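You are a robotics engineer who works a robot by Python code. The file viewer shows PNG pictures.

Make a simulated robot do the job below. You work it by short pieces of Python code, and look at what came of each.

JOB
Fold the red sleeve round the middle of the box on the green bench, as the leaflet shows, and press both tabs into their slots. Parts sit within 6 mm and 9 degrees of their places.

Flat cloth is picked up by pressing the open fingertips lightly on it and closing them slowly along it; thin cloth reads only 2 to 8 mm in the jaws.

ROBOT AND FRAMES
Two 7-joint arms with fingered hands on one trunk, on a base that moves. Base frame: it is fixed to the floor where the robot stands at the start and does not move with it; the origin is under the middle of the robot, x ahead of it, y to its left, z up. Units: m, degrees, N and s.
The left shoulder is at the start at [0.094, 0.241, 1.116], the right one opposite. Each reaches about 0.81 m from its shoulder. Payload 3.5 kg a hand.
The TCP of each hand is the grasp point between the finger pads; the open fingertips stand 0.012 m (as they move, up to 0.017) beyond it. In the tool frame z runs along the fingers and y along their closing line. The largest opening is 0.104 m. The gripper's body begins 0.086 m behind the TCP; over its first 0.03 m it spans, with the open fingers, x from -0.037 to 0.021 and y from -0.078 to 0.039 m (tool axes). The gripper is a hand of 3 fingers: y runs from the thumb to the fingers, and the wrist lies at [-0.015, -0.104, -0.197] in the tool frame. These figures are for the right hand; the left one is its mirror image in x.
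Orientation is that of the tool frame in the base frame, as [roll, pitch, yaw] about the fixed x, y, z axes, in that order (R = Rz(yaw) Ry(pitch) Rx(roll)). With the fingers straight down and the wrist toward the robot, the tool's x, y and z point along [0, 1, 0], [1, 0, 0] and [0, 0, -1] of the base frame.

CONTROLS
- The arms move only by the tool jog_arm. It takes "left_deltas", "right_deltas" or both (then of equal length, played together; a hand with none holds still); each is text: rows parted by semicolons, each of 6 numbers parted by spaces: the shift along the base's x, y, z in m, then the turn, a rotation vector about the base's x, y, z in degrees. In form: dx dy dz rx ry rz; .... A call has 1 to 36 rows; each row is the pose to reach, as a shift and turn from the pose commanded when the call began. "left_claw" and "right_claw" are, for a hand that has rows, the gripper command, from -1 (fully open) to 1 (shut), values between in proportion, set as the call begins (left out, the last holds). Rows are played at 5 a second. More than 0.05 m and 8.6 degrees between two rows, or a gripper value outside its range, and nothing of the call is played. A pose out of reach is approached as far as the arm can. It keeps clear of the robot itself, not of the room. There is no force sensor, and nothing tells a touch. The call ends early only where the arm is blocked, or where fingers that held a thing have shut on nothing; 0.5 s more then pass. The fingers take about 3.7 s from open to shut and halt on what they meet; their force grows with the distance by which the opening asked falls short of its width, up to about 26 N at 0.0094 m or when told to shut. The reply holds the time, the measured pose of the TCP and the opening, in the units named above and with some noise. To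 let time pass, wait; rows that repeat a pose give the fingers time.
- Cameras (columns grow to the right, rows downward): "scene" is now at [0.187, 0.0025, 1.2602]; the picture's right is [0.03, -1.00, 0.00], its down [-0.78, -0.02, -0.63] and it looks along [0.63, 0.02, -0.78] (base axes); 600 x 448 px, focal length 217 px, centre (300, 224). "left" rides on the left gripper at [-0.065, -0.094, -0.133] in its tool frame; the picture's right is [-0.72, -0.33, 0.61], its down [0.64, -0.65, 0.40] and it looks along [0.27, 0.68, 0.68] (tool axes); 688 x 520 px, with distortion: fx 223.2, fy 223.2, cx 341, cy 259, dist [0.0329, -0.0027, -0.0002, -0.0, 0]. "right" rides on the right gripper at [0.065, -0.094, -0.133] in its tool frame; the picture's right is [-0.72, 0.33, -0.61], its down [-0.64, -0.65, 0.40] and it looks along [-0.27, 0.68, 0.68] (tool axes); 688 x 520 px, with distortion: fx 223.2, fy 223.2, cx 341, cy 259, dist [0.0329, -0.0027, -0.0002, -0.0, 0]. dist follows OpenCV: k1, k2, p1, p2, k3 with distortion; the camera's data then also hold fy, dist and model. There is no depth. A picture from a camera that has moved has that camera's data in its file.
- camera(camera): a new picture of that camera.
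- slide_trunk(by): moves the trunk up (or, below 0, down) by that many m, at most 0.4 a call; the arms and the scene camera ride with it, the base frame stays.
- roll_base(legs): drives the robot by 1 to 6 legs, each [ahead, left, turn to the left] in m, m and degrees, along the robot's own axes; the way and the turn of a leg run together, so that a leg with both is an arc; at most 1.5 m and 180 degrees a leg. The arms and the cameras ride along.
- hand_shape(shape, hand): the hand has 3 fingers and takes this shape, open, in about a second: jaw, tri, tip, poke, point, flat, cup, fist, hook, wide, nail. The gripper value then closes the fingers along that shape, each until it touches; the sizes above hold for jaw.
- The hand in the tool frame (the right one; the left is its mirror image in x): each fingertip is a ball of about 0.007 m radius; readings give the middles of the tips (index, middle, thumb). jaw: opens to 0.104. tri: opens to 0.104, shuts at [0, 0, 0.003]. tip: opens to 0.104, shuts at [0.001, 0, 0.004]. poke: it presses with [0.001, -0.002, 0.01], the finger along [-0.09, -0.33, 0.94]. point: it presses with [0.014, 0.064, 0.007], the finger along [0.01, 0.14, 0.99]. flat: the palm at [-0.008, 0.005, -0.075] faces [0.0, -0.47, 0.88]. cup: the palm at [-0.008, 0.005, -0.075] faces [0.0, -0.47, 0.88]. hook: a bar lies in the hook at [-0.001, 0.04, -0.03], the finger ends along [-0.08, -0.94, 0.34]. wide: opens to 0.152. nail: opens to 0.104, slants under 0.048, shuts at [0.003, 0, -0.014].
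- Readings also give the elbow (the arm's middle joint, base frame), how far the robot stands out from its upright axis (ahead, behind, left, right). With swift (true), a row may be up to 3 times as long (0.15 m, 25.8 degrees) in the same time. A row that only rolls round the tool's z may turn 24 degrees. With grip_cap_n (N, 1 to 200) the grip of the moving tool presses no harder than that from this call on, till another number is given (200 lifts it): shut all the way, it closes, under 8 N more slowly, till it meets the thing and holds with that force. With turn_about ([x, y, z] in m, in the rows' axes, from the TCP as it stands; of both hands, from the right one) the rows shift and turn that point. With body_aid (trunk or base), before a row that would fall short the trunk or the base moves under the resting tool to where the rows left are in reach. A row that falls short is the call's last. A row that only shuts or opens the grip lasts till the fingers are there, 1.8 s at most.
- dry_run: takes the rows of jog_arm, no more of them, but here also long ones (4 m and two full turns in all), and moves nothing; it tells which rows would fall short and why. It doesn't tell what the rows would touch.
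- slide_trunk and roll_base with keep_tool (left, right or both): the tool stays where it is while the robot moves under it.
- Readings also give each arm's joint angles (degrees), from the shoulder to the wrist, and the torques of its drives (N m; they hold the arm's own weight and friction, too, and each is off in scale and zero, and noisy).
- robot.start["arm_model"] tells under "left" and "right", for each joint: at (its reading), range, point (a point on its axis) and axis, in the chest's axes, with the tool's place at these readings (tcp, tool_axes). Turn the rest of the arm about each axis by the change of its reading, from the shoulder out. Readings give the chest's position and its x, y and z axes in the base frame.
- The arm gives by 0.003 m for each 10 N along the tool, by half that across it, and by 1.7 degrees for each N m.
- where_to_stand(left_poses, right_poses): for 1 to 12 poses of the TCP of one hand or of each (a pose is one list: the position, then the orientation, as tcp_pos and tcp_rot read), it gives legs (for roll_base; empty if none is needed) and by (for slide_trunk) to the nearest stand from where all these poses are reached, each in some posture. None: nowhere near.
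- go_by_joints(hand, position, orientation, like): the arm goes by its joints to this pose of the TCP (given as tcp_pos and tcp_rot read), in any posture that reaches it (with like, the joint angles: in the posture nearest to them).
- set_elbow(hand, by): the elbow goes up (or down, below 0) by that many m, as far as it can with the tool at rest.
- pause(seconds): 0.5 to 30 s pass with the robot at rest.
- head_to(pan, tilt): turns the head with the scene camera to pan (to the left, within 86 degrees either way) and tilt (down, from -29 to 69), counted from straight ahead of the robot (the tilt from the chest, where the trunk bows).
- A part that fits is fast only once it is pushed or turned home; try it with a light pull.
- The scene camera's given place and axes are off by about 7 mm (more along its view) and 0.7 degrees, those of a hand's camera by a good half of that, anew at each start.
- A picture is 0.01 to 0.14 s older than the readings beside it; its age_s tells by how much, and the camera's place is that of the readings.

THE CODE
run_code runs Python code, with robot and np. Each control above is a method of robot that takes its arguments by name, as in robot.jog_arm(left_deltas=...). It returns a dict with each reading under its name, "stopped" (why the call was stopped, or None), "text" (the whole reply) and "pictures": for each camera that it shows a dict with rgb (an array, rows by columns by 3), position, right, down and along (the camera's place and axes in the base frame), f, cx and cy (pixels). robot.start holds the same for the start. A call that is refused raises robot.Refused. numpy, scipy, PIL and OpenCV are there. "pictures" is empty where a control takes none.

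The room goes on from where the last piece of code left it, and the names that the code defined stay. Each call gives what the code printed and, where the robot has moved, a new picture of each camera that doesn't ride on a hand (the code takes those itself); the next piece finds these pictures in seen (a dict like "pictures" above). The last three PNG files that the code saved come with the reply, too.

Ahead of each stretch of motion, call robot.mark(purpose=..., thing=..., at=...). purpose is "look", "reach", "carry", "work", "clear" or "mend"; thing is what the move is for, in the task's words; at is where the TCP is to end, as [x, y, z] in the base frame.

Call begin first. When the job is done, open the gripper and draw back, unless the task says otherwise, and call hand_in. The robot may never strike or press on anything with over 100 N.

Request:
begin()

```text
The code runs in /workdir/runs/start0.
time: 0.0
left_tcp_pos: [0.4516, 0.2003, 1.0771]
left_tcp_rot: [180.0, 0.1, 89.9]
left_width: 0.1037
left_shape: jaw
left_fingertips: [[-0.0058, 0.0583, 0.0037], [0.0107, 0.0589, 0.0045], [0.0002, -0.0589, 0.0016]]
left_joint angles: [96.5, 46.0, -46.0, 129.5, 73.6, -115.2, 68.7]
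left_joint torques: [9.83, -0.06, 5.7, -1.56, -0.57, 0.29, -0.02]
left_elbow: [0.3189, 0.4421, 1.1168]
right_tcp_pos: [0.4273, -0.1829, 0.9935]
right_tcp_rot: [-180.0, 0.0, 90.0]
right_width: 0.1036
right_shape: jaw
right_fingertips: [[0.006, 0.0582, 0.0028], [-0.0113, 0.0587, 0.0042], [-0.0001, -0.0586, 0.0014]]
right_joint angles: [80.2, 45.0, -46.4, 141.8, 61.1, -115.2, 74.5]
right_joint torques: [9.46, 0.93, 4.37, -0.43, -0.53, 0.2, 0.06]
right_elbow: [0.3115, -0.4413, 1.0502]
trunk travel left (down, up): [-0.214, 0.54]
robot x, y, heading: [-0.0019, -0.0002, -0.1]
stands out: [0.528, 0.24, 0.517, 0.513]
chest position: [0.0739, -0.0007, 1.1198]
chest axes: [[0.9784, 0.0, -0.2066], [0.0, 1.0, 0.0], [0.2066, 0.0, 0.9784]]
head pan, tilt: [1.8, 51.0]
at 0 s; pictures: scene
```

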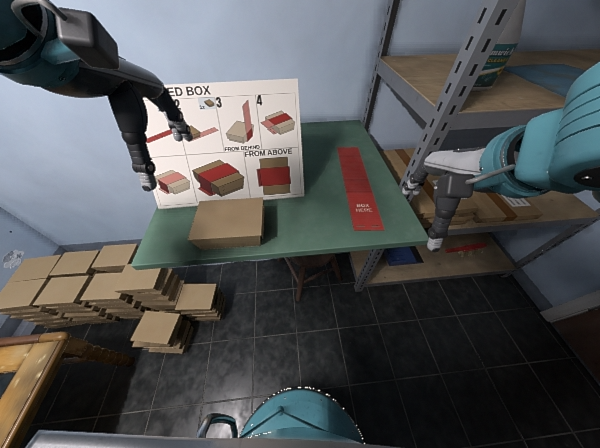

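```python
import numpy as np, cv2
from PIL import Image
print(robot.start.keys())
print(robot.start['text'])
print(robot.start['arm_model'])
P={}
for c in ['scene','left','right']:
    r=robot.camera(camera=c); P[c]=r['pictures'][c]
    print({k:v for k,v in P[c].items() if k!='rgb'})
def crop(p,box,s,name):
    im=Image.fromarray(p['rgb']).crop(box); im=im.resize((int(im.width*s),int(im.height*s)),Image.LANCZOS); im.save(name)
crop(P['scene'],(120,60,440,280),4,'a.png')
crop(P['left'],(0,0,688,520),2,'b.png')
crop(P['right'],(0,0,688,520),2,'c.png')
```

```text
dict_keys(['stopped', 'text', 'time', 'left_tcp_pos', 'left_tcp_rot', 'left_width', 'left_shape', 'left_fingertips', 'left_joint angles', 'left_joint torques', 'left_elbow', 'right_tcp_pos', 'right_tcp_rot', 'right_width', 'right_shape', 'right_fingertips', 'right_joint angles', 'right_joint torques', 'right_elbow', 'trunk travel left (down, up)', 'robot x, y, heading', 'stands out', 'chest position', 'chest axes', 'head pan, tilt', 'pictures', 'arm_model'])
time: 0.0
left_tcp_pos: [0.4516, 0.2003, 1.0771]
left_tcp_rot: [180.0, 0.1, 89.9]
left_width: 0.1037
left_shape: jaw
left_fingertips: [[-0.0058, 0.0583, 0.0037], [0.0107, 0.0589, 0.0045], [0.0002, -0.0589, 0.0016]]
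left_joint angles: [96.5, 46.0, -46.0, 129.5, 73.6, -115.2, 68.7]
left_joint torques: [9.83, -0.06, 5.7, -1.56, -0.57, 0.29, -0.02]
left_elbow: [0.3189, 0.4421, 1.1168]
right_tcp_pos: [0.4273, -0.1829, 0.9935]
right_tcp_rot: [-180.0, 0.0, 90.0]
right_width: 0.1036
right_shape: jaw
right_fingertips: [[0.006, 0.0582, 0.0028], [-0.0113, 0.0587, 0.0042], [-0.0001, -0.0586, 0.0014]]
right_joint angles: [80.2, 45.0, -46.4, 141.8, 61.1, -115.2, 74.5]
right_joint torques: [9.46, 0.93, 4.37, -0.43, -0.53, 0.2, 0.06]
right_elbow: [0.3115, -0.4413, 1.0502]
trunk travel left (down, up): [-0.214, 0.54]
robot x, y, heading: [-0.0019, -0.0002, -0.1]
stands out: [0.528, 0.24, 0.517, 0.513]
chest position: [0.0739, -0.0007, 1.1198]
chest axes: [[0.9784, 0.0, -0.2066], [0.0, 1.0, 0.0], [0.2066, 0.0, 0.9784]]
head pan, tilt: [1.8, 51.0]
{'left': {'at': [96.51, 46.0, -45.97, 129.54, 73.55, -115.17, 68.67], 'range': [[-66.0, 170.0], [-23.0, 147.0], [-147.0, 147.0], [2.0, 144.0], [-164.0, 164.0], [-115.0, 115.0], [-172.0, 172.0]], 'point': [[0.02, 0.1735, 0.0], [0.02, 0.2405, 0.0], [0.0824, 0.3056, 0.0071], [0.2406, 0.4431, 0.0453], [0.2546, 0.3748, 0.1077], [0.235, 0.2152, 0.2076], [0.2764, 0.2152, 0.1715]], 'axis': [[0.0, -1.0, 0.0], [-0.1135, 0.0, 0.9935], [-0.6901, -0.7194, -0.0788], [0.5784, -0.4828, -0.6576], [0.1038, 0.8431, -0.5276], [-0.6123, -0.3639, -0.7019], [-0.7535, -0.0002, 0.6574]], 'slides': [False, False, False, False, False, False, False], 'tcp': [0.3778, 0.2002, 0.0362], 'tool_axes': [[-0.0002, 1.0, 0.0001], [0.9785, 0.0002, 0.2062], [0.2062, 0.0001, -0.9785]]}, 'right': {'at': [80.15, 44.98, -46.45, 141.76, 61.1, -115.16, 74.54], 'range': [[-66.0, 170.0], [-23.0, 147.0], [-147.0, 147.0], [2.0, 144.0], [-164.0, 164.0], [-115.0, 115.0], [-172.0, 172.0]], 'point': [[0.02, -0.1735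, 0.0], [0.02, -0.2405, 0.0], [0.0831, -0.3045, -0.0109], [0.2481, -0.439, -0.0195], [0.2601, -0.3623, 0.0328], [0.2294, -0.1971, 0.12], [0.2709, -0.1971, 0.0839]], 'axis': [[0.0, -1.0, 0.0], [-0.171, 0.0, -0.9853], [0.6969, -0.7069, -0.121], [-0.3559, -0.4874, 0.7974], [-0.162, 0.8725, 0.461], [0.6337, -0.2661, 0.7264], [0.7535, -0.0001, -0.6574]], 'slides': [False, False, False, False, False, False, False], 'tcp': [0.3723, -0.182, -0.0515], 'tool_axes': [[-0.0003, 1.0, -0.0005], [0.9785, 0.0004, 0.2061], [0.2061, -0.0004, -0.9785]]}}
{'position': array([0.187 , 0.0025, 1.2602]), 'right': array([ 0.0314, -0.9995,  0.    ]), 'down': array([-0.7768, -0.0244, -0.6292]), 'along': array([ 0.6289,  0.0198, -0.7772]), 'f': 217.3, 'cx': 300.0, 'cy': 224.0, 'age_s': 0.105}
{'position': array([0.3573, 0.1345, 1.2111]), 'right': array([-0.3259, -0.7192, -0.6136]), 'down': array([-0.6523,  0.6409, -0.4047]), 'along': array([ 0.6843,  0.2684, -0.678 ]), 'f': 223.2, 'cx': 341.0, 'cy': 259.0, 'fy': 223.2, 'dist': array([ 0.0329, -0.0027, -0.0002, -0.    ,  0.    ]), 'model': 'radial', 'age_s': 0.104}
{'position': array([ 0.3333, -0.1179,  1.1254]), 'right': array([ 0.3262, -0.7179,  0.615 ]), 'down': array([-0.6515, -0.6421, -0.404 ]), 'along': array([ 0.685 , -0.2688, -0.6772]), 'f': 223.2, 'cx': 341.0, 'cy': 259.0, 'fy': 223.2, 'dist': array([ 0.0329, -0.0027, -0.0002, -0.    ,  0.    ]), 'model': 'radial', 'age_s': 0.12}
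at 0 s; pictures: a.png, b.png, c.png
```

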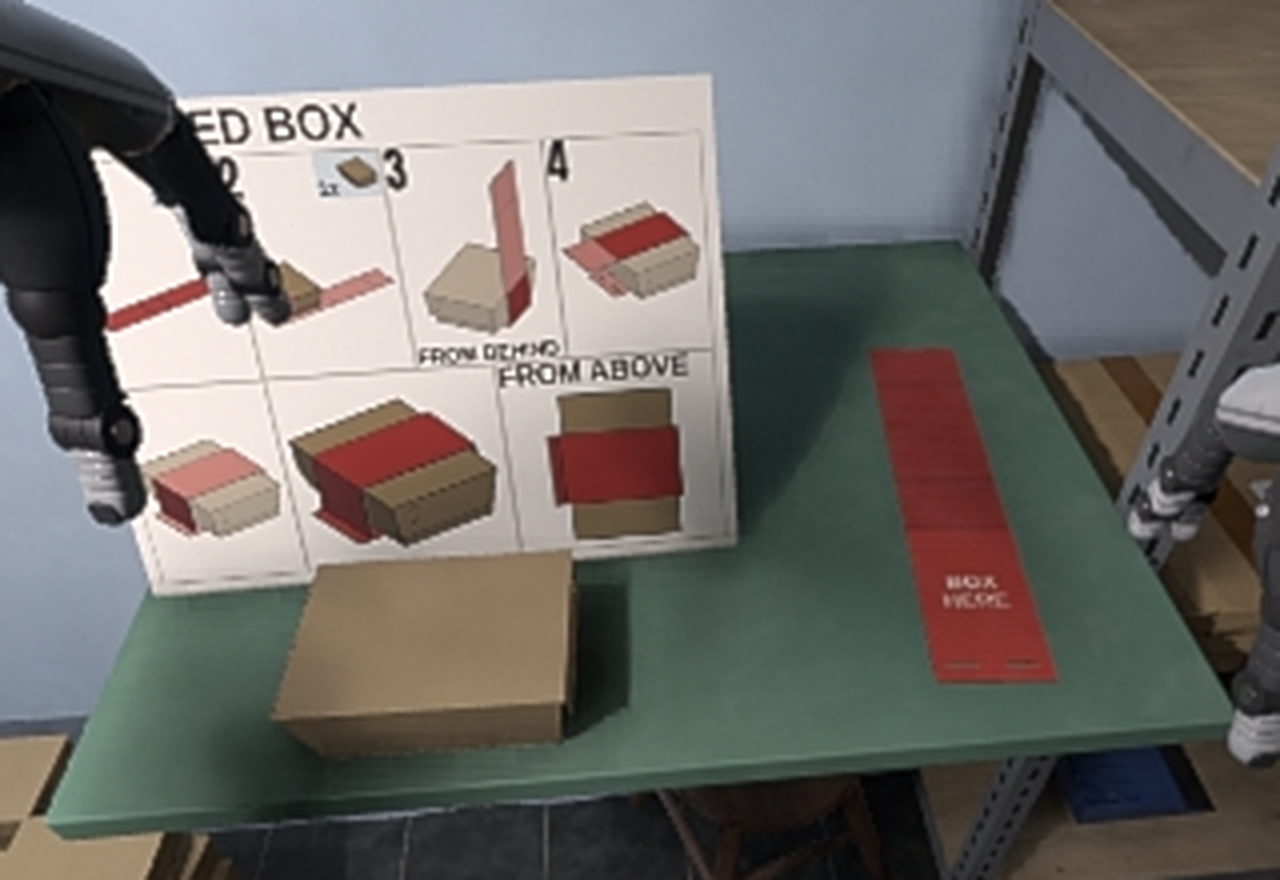

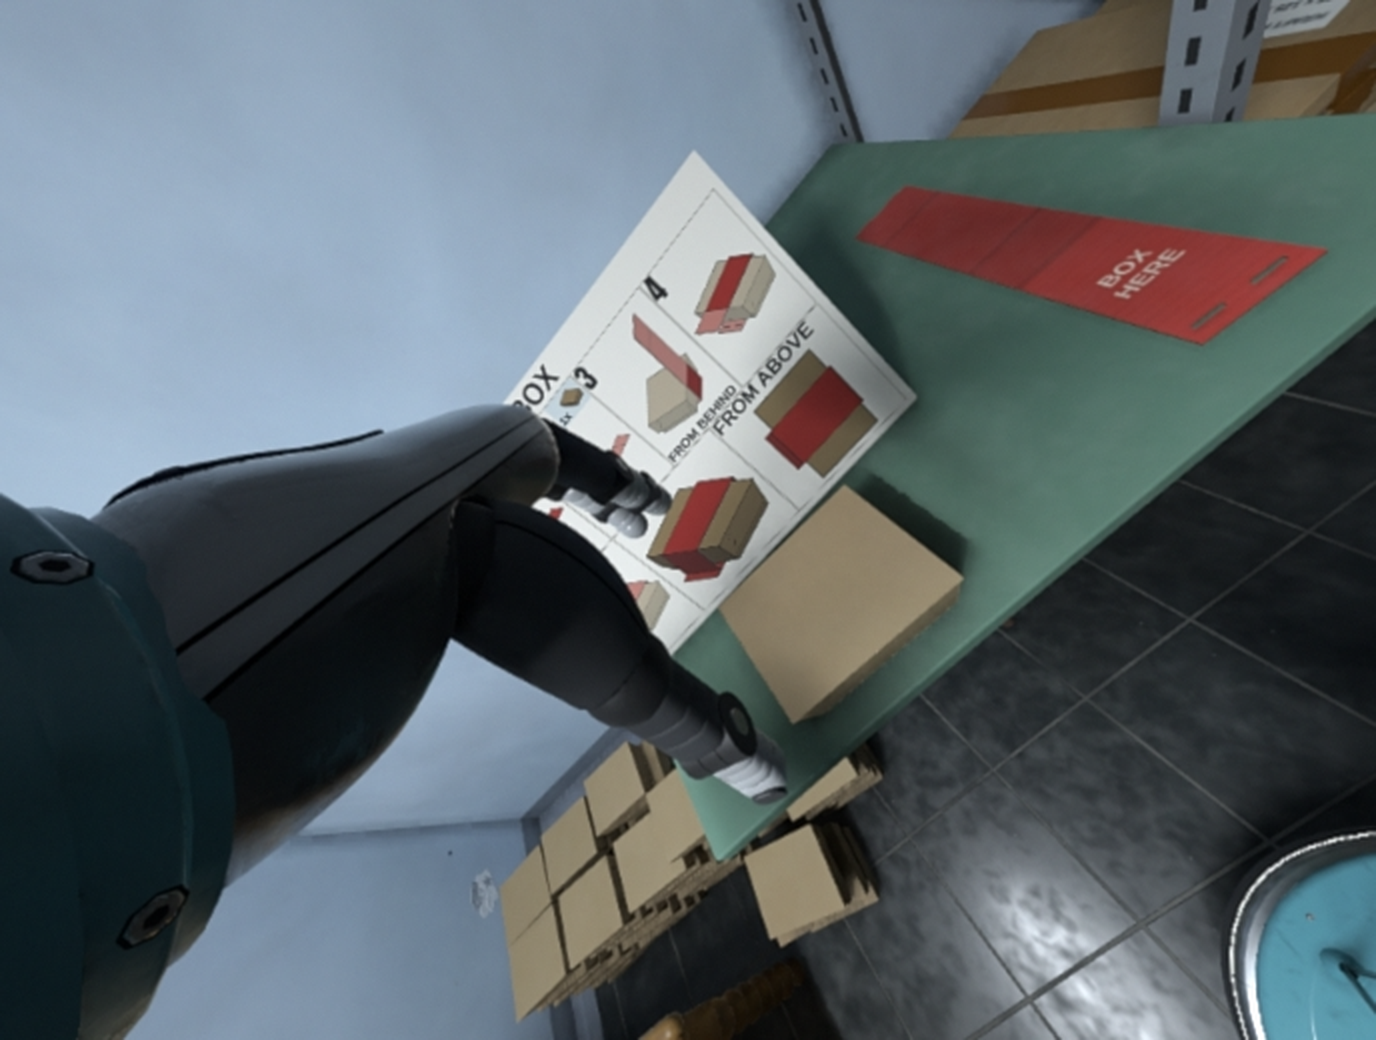

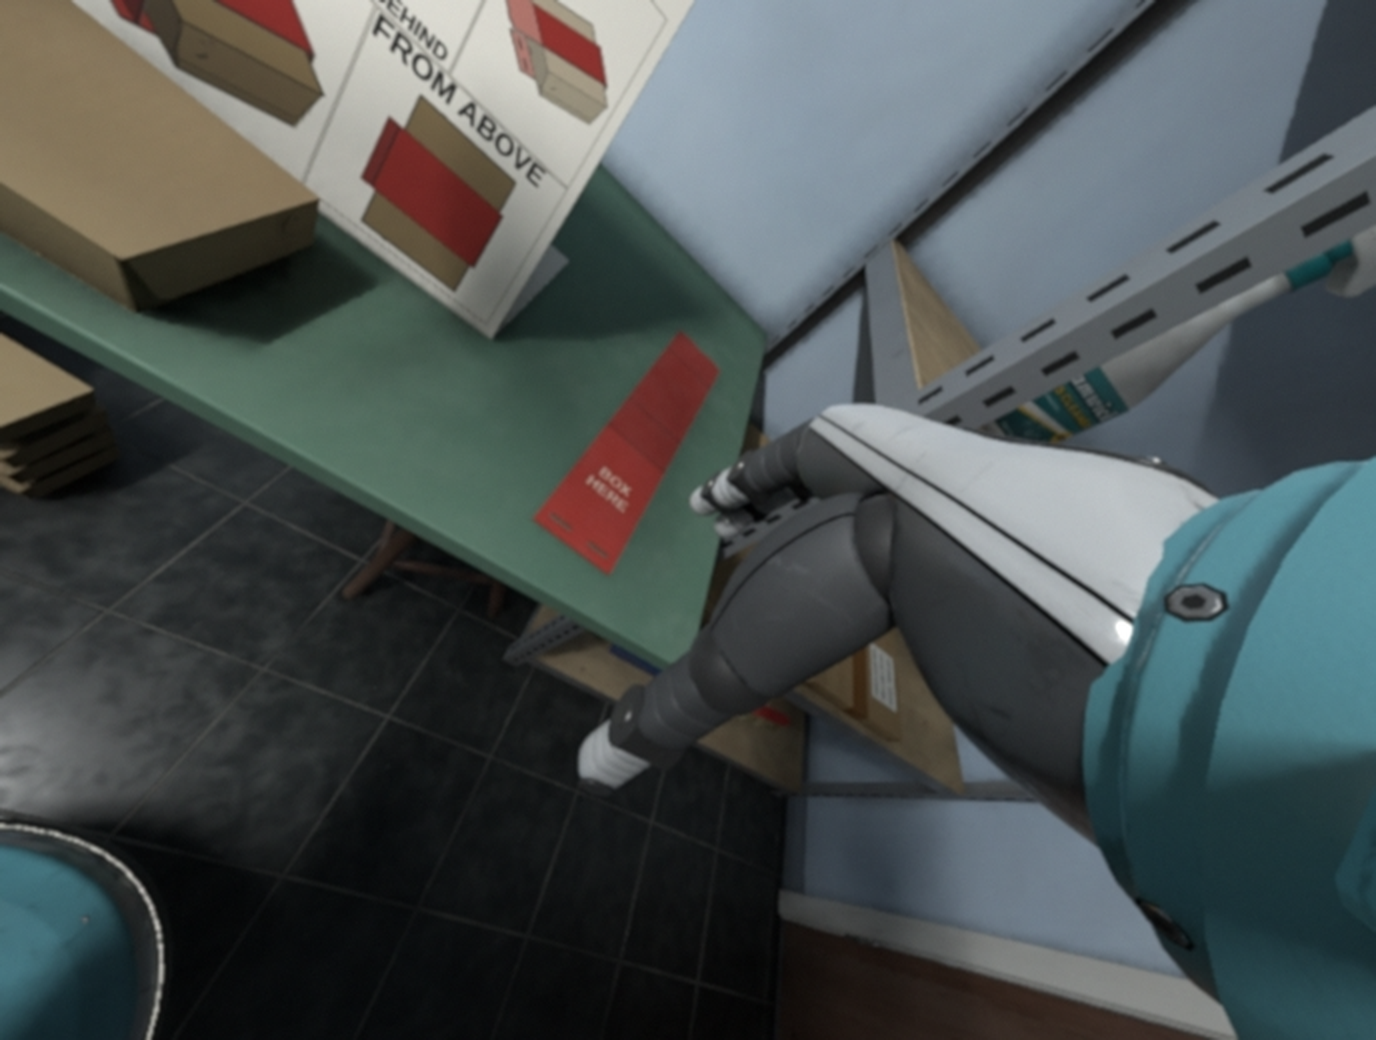

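```python
def shot(c,n=4):
    ps=[robot.camera(camera=c)['pictures'][c] for i in range(n)]
    p=dict(ps[-1]); p['rgb']=np.mean([q['rgb'].astype(float) for q in ps],0).round().astype(np.uint8)
    for k in ['position','right','down','along']:
        p[k]=np.mean([q[k] for q in ps],0)
    return p
P0={c:shot(c,6) for c in ['scene','left','right']}
def crop(p,box,s,name,rot=0):
    im=Image.fromarray(p['rgb']).crop(box); im=im.resize((int(im.width*s),int(im.height*s)),Image.BICUBIC)
    if rot: im=im.rotate(rot,Image.BICUBIC,expand=True)
    im.save(name)
crop(P0['scene'],(140,70,320,260),7,'a.png')
crop(P0['left'],(240,60,500,380),4,'b.png')
crop(P0['right'],(0,0,400,320),4,'c.png')
```

```text
at 0 s; pictures: a.png, b.png, c.png
```

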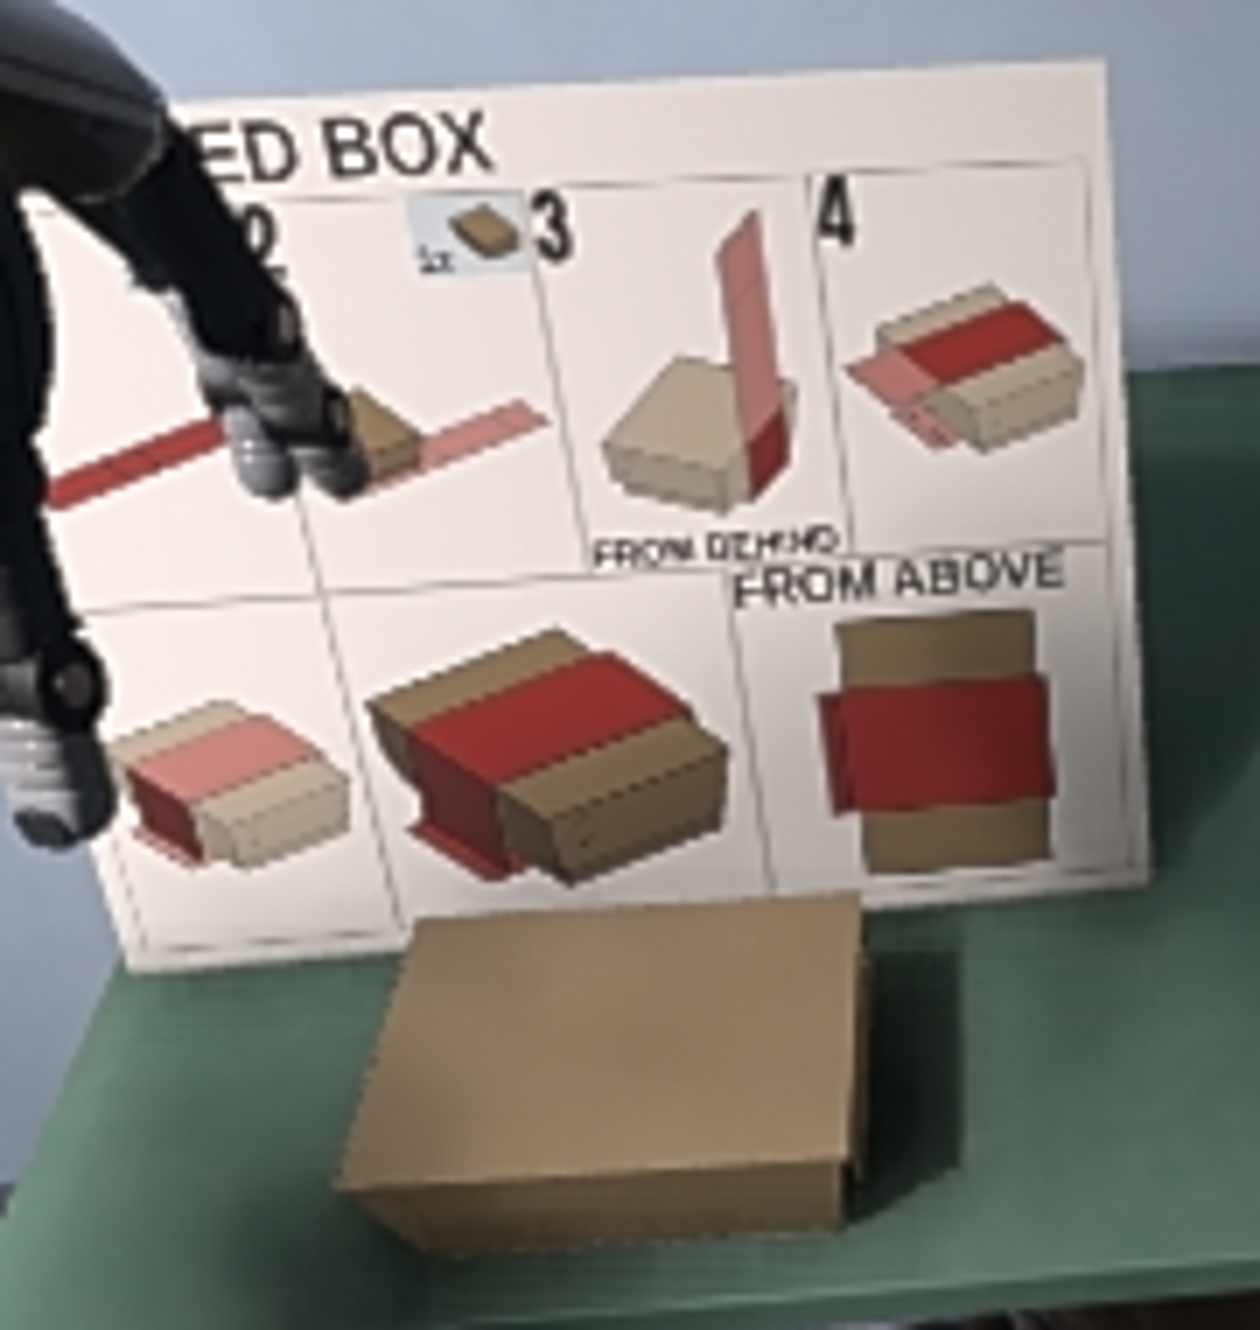

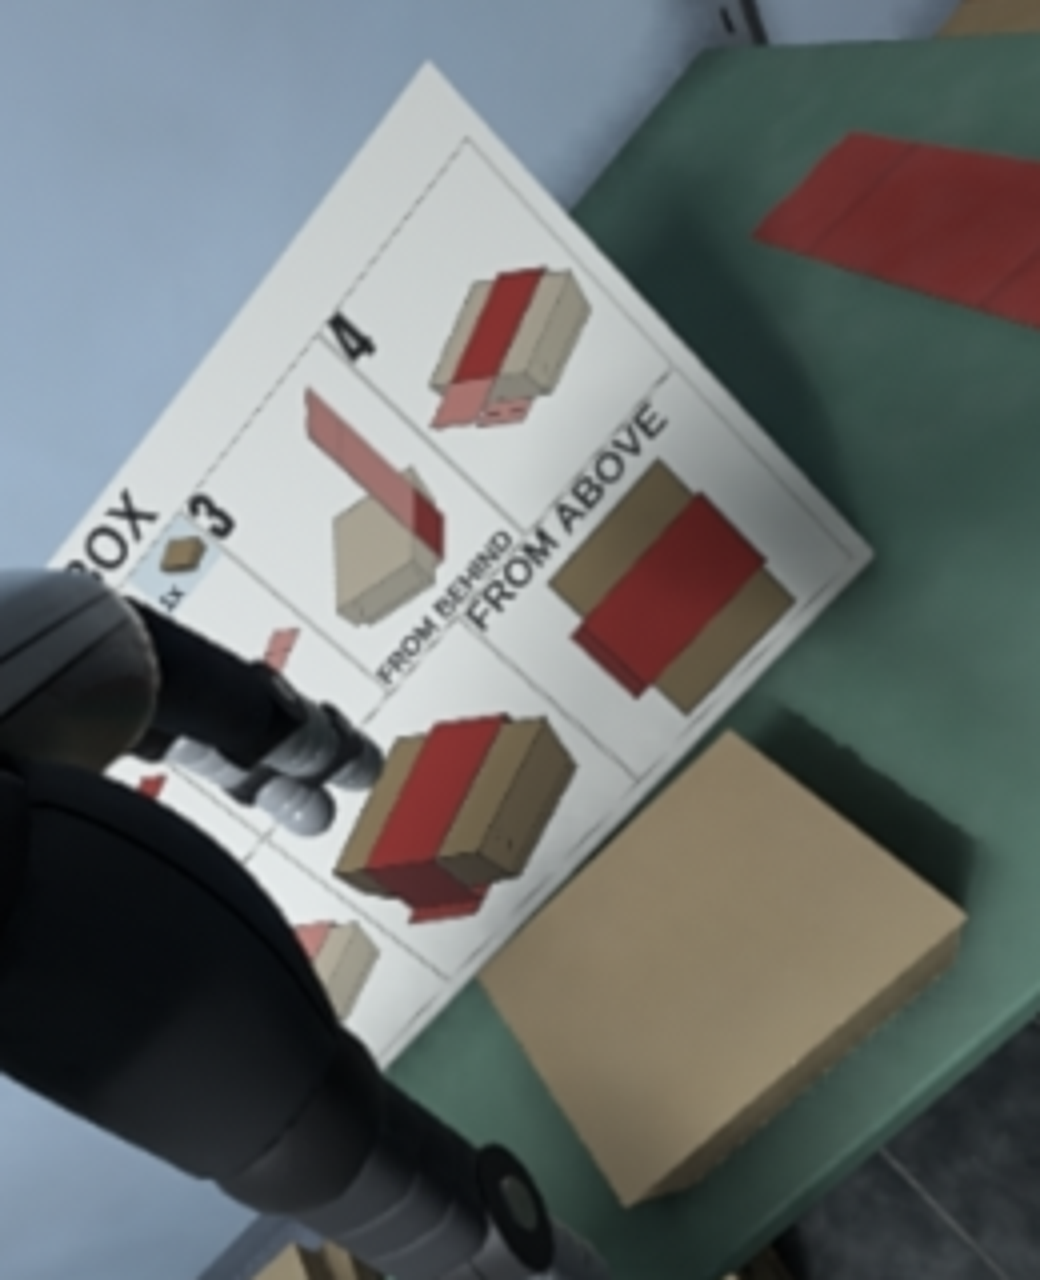

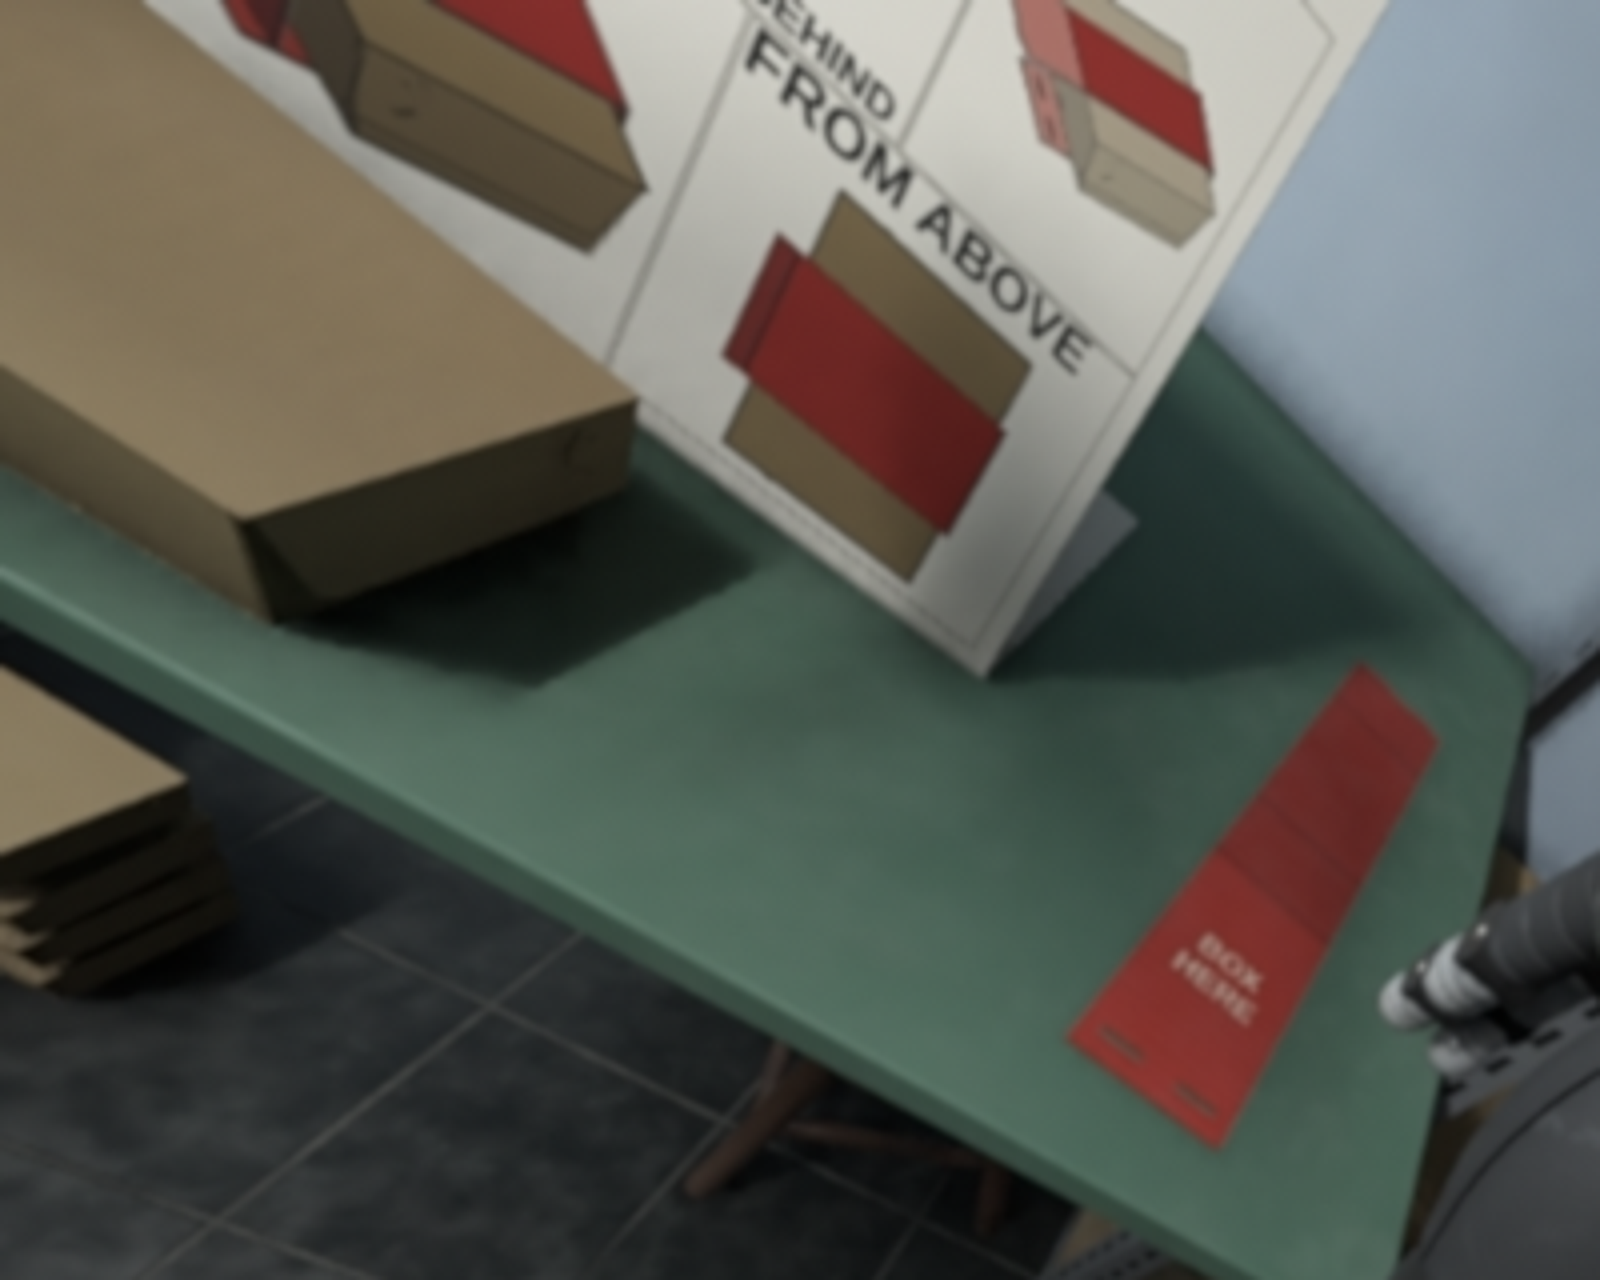

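```python
def ray(p,u,v):
    if 'dist' in p:
        K=np.array([[p['f'],0,p['cx']],[0,p.get('fy',p['f']),p['cy']],[0,0,1]])
        x,y=cv2.undistortPoints(np.array([[[u,v]]],float),K,np.array(p['dist']))[0,0]
    else:
        x,y=(u-p['cx'])/p['f'],(v-p['cy'])/p['f']
    d=p['along']+x*p['right']+y*p['down']
    return np.array(p['position']),d/np.linalg.norm(d)
def proj(p,X):
    X=np.asarray(X,float); D=X-p['position']
    z=D@p['along']; x=D@p['right']/z; y=D@p['down']/z
    if 'dist' in p:
        k1,k2,p1,p2,k3=p['dist']; r2=x*x+y*y; s=1+k1*r2+k2*r2*r2+k3*r2**3
        x,y=x*s+2*p1*x*y+p2*(r2+2*x*x), y*s+p1*(r2+2*y*y)+2*p2*x*y
    return np.stack([p['cx']+p['f']*x,p['cy']+p.get('fy',p['f'])*y],-1)
def tri(obs):
    A=np.zeros((3,3));b=np.zeros(3)
    for p,u,v in obs:
        o,d=ray(p,u,v); M=np.eye(3)-np.outer(d,d); A+=M; b+=M@o
    X=np.linalg.solve(A,b)
    return X,[np.round(proj(p,X)-[u,v],1) for p,u,v in obs]
def onz(p,u,v,z):
    o,d=ray(p,u,v); return o+d*(z-o[2])/d[2]
from PIL import ImageDraw
def zoom(p,box,s,name=None,pts=None,grid=10,lines=None,gamma=1.0):
    a=p['rgb']
    if gamma!=1: a=(255*(a/255.)**gamma).astype(np.uint8)
    im=Image.fromarray(a).crop(box); im=im.resize((int(im.width*s),int(im.height*s)),Image.BICUBIC)
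    d=ImageDraw.Draw(im)
    f=lambda u,v:((u-box[0]+.5)*s,(v-box[1]+.5)*s)
    if grid:
        for u in range((box[0]//grid+1)*grid,box[2],grid):
            x=f(u,0)[0]; d.line([x,0,x,8],fill=(255,255,0)); d.text((x-8,10),str(u),fill=(255,255,0))
            for v in range((box[1]//grid+1)*grid,box[3],grid):
                y=f(0,v)[1]; d.point([(x,y),(x+1,y),(x,y+1),(x+1,y+1)],fill=(255,255,0))
        for v in range((box[1]//grid+1)*grid,box[3],grid):
            y=f(0,v)[1]; d.line([0,y,8,y],fill=(255,255,0)); d.text((10,y-5),str(v),fill=(255,255,0))
    if pts is not None:
        for X in pts:
            x,y=f(*proj(p,X)); d.ellipse([x-3,y-3,x+3,y+3],outline=(0,255,255))
    if lines is not None:
        for L in lines:
            L=np.array(L)
            Q=np.concatenate([np.linspace(L[i],L[i+1],10) for i in range(len(L)-1)])
            d.line([f(*q) for q in proj(p,Q)],fill=(0,255,255))
    if name: im.save(name)
    return im
zoom(P0['scene'],(320,130,410,250),11,'a.png')
zoom(P0['left'],(410,70,688,190),6,'b.png')
zoom(P0['right'],(250,150,380,300),9,'c.png')
```

```text
at 0 s; pictures: a.png, b.png, c.png
```

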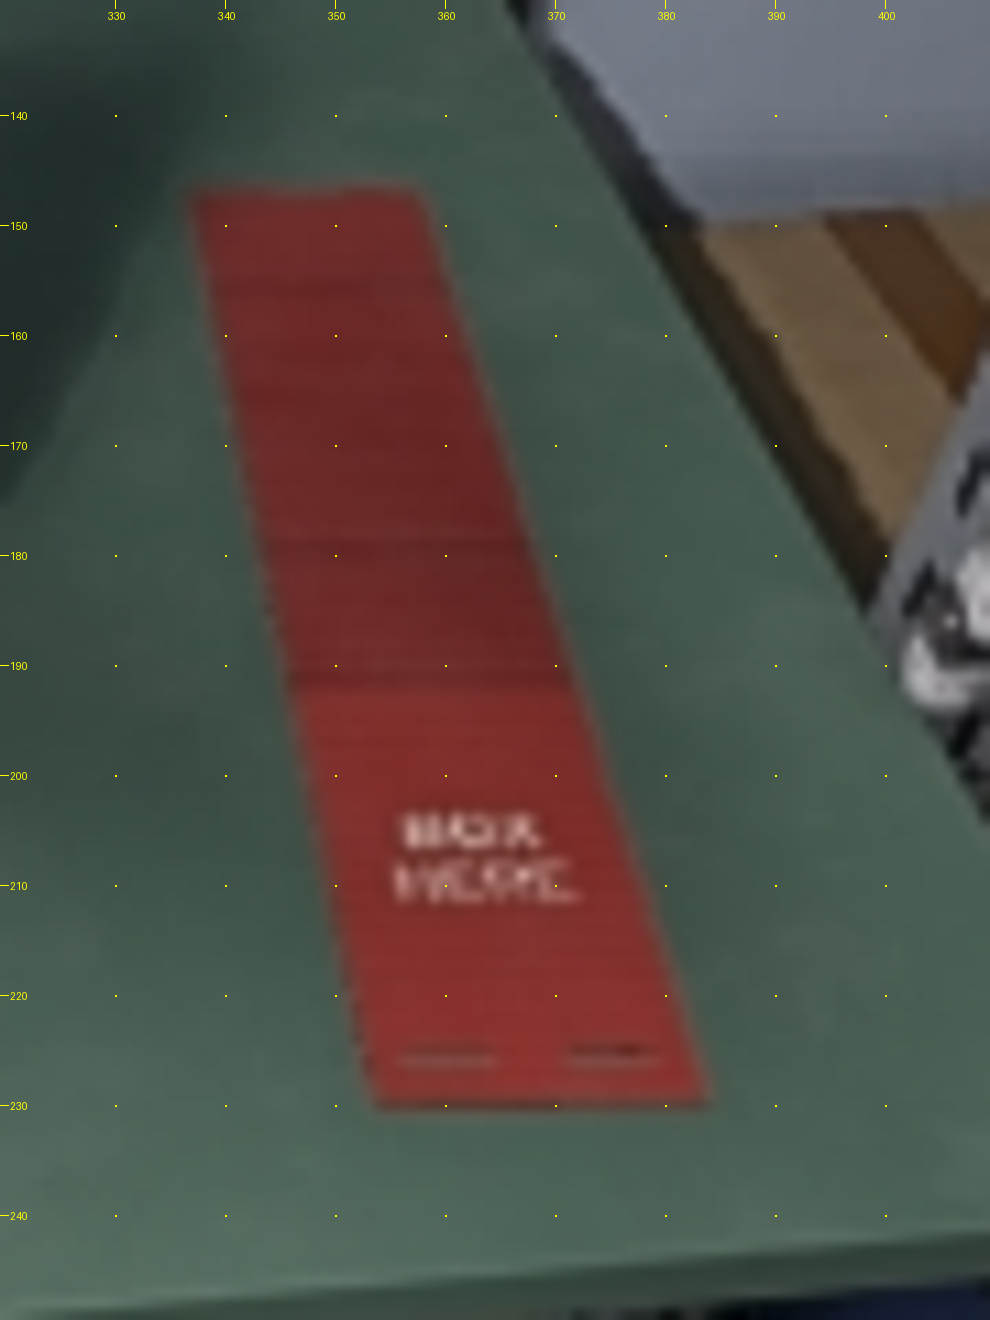

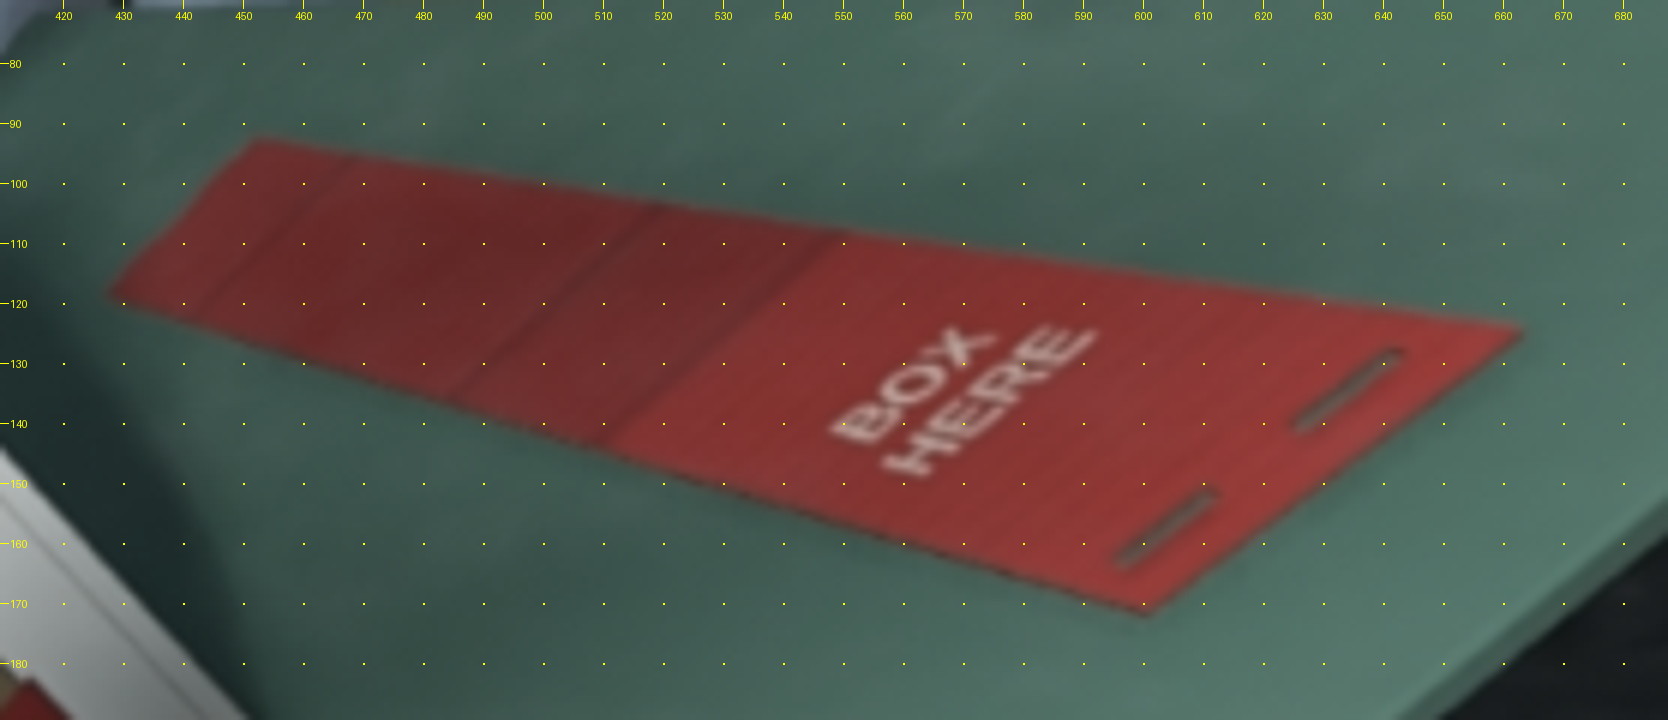

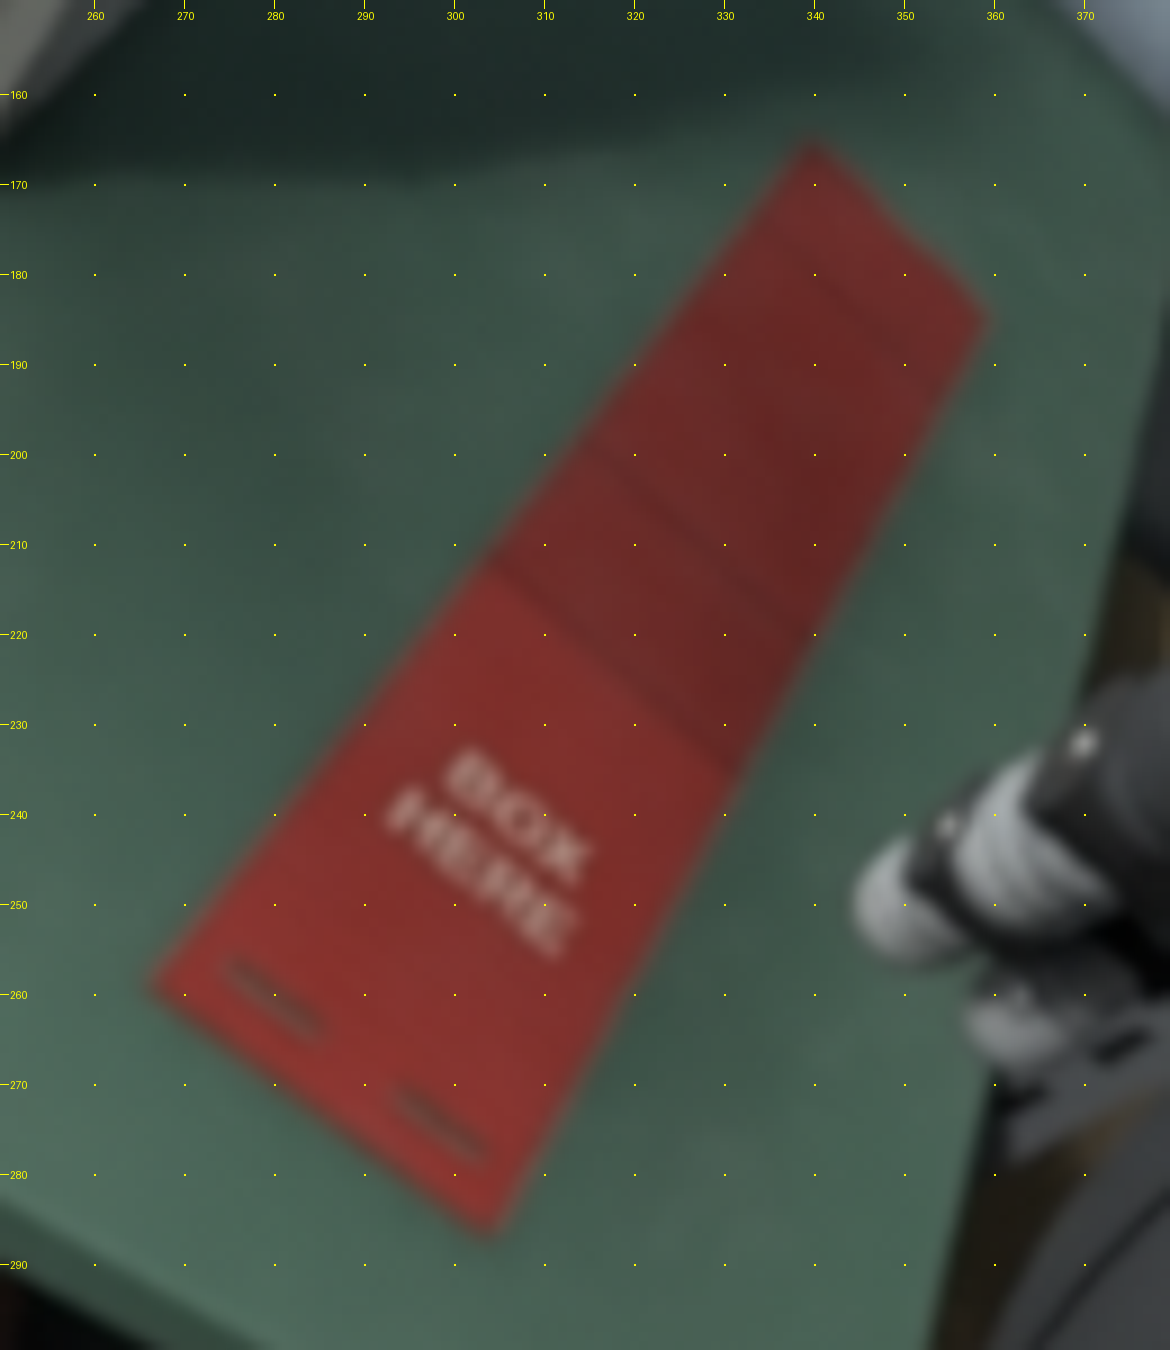

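```python
S,L,R=P0['scene'],P0['left'],P0['right']
pts={'nearL':[(353.3,230.0),(600.5,171.7),(265.7,259.3)],
'nearR':[(384.3,230.0),(663.8,124.2),(304,287.8)],
'c1L':[(345.8,191.8),(508,144),(303.2,211.7)],
'c1R':[(371.8,191.8),(550,107.7),(331.8,235.8)],
'c2L':[(343.2,178.9),(483,136.3),(314.5,198)],
'c2R':[(367.5,178.9),(520,103),(340,220.5)],
'c3L':[(338.5,155.7),(441,123),(333,173.5)],
'c3R':[(360.3,155.5),(469,95.3),(354.5,193)],
'farL':[(336.6,146.8),(426.5,118.4),(339.8,164.4)],
'farR':[(357.8,146.6),(451.5,92.3),(359.6,184.3)]}
for k,v in pts.items():
    X,e=tri([(p,*uv) for p,uv in zip([S,L,R],v)]); print(k,X.round(4),e, tri([(p,*uv) for p,uv in zip([L,R],v[1:])])[0].round(4))
zoom(S,(175,185,285,260),12,'a.png',gamma=.7)
zoom(L,(345,230,500,375),8,'b.png',gamma=.7)
zoom(R,(0,0,200,180),7,'c.png',gamma=.6)
```

```text
nearL [ 0.5482 -0.1295  0.7962] [array([-0.1, -0.6]), array([0.8, 1.6]), array([ 0.9, -0. ])] [ 0.548  -0.1289  0.7981]
nearR [ 0.552  -0.2125  0.795 ] [array([-0.5, -0.7]), array([1.2, 1.8]), array([1.2, 0.2])] [ 0.5513 -0.2105  0.7981]
c1L [ 0.7028 -0.1251  0.7931] [array([-0.2, -0.7]), array([0.9, 1.9]), array([ 1.1, -0.2])] [ 0.7026 -0.1244  0.7949]
c1R [ 0.703  -0.2057  0.796 ] [array([-0.2, -0.9]), array([0.7, 1.8]), array([0.7, 0.2])] [ 0.7025 -0.2044  0.7985]
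c2L [ 0.7662 -0.1236  0.7919] [array([-0. , -0.5]), array([0.6, 1.7]), array([ 1. , -0.4])] [ 0.7662 -0.1234  0.793 ]
c2R [ 0.7622 -0.2023  0.7979] [array([ 0. , -0.6]), array([0.5, 1.6]), array([ 0.6, -0.1])] [ 0.7621 -0.2019  0.7993]
c3L [ 0.9022 -0.1185  0.7917] [array([-0.1, -0.7]), array([0.8, 1.9]), array([ 1. , -0.3])] [ 0.9025 -0.1181  0.7931]
c3R [ 0.8977 -0.1968  0.798 ] [array([-0.3, -1. ]), array([0.8, 1.4]), array([0.5, 0.3])] [ 0.8977 -0.1958  0.8   ]
farL [ 0.9614 -0.1157  0.7929] [array([-0.1, -0.9]), array([0.9, 1.8]), array([ 0.8, -0.1])] [ 0.9622 -0.1154  0.7943]
farR [ 0.9644 -0.1975  0.7935] [array([-0.3, -0.9]), array([0.9, 1.8]), array([0.9, 0. ])] [ 0.9647 -0.1965  0.7953]
at 0 s; pictures: a.png, b.png, c.png
```

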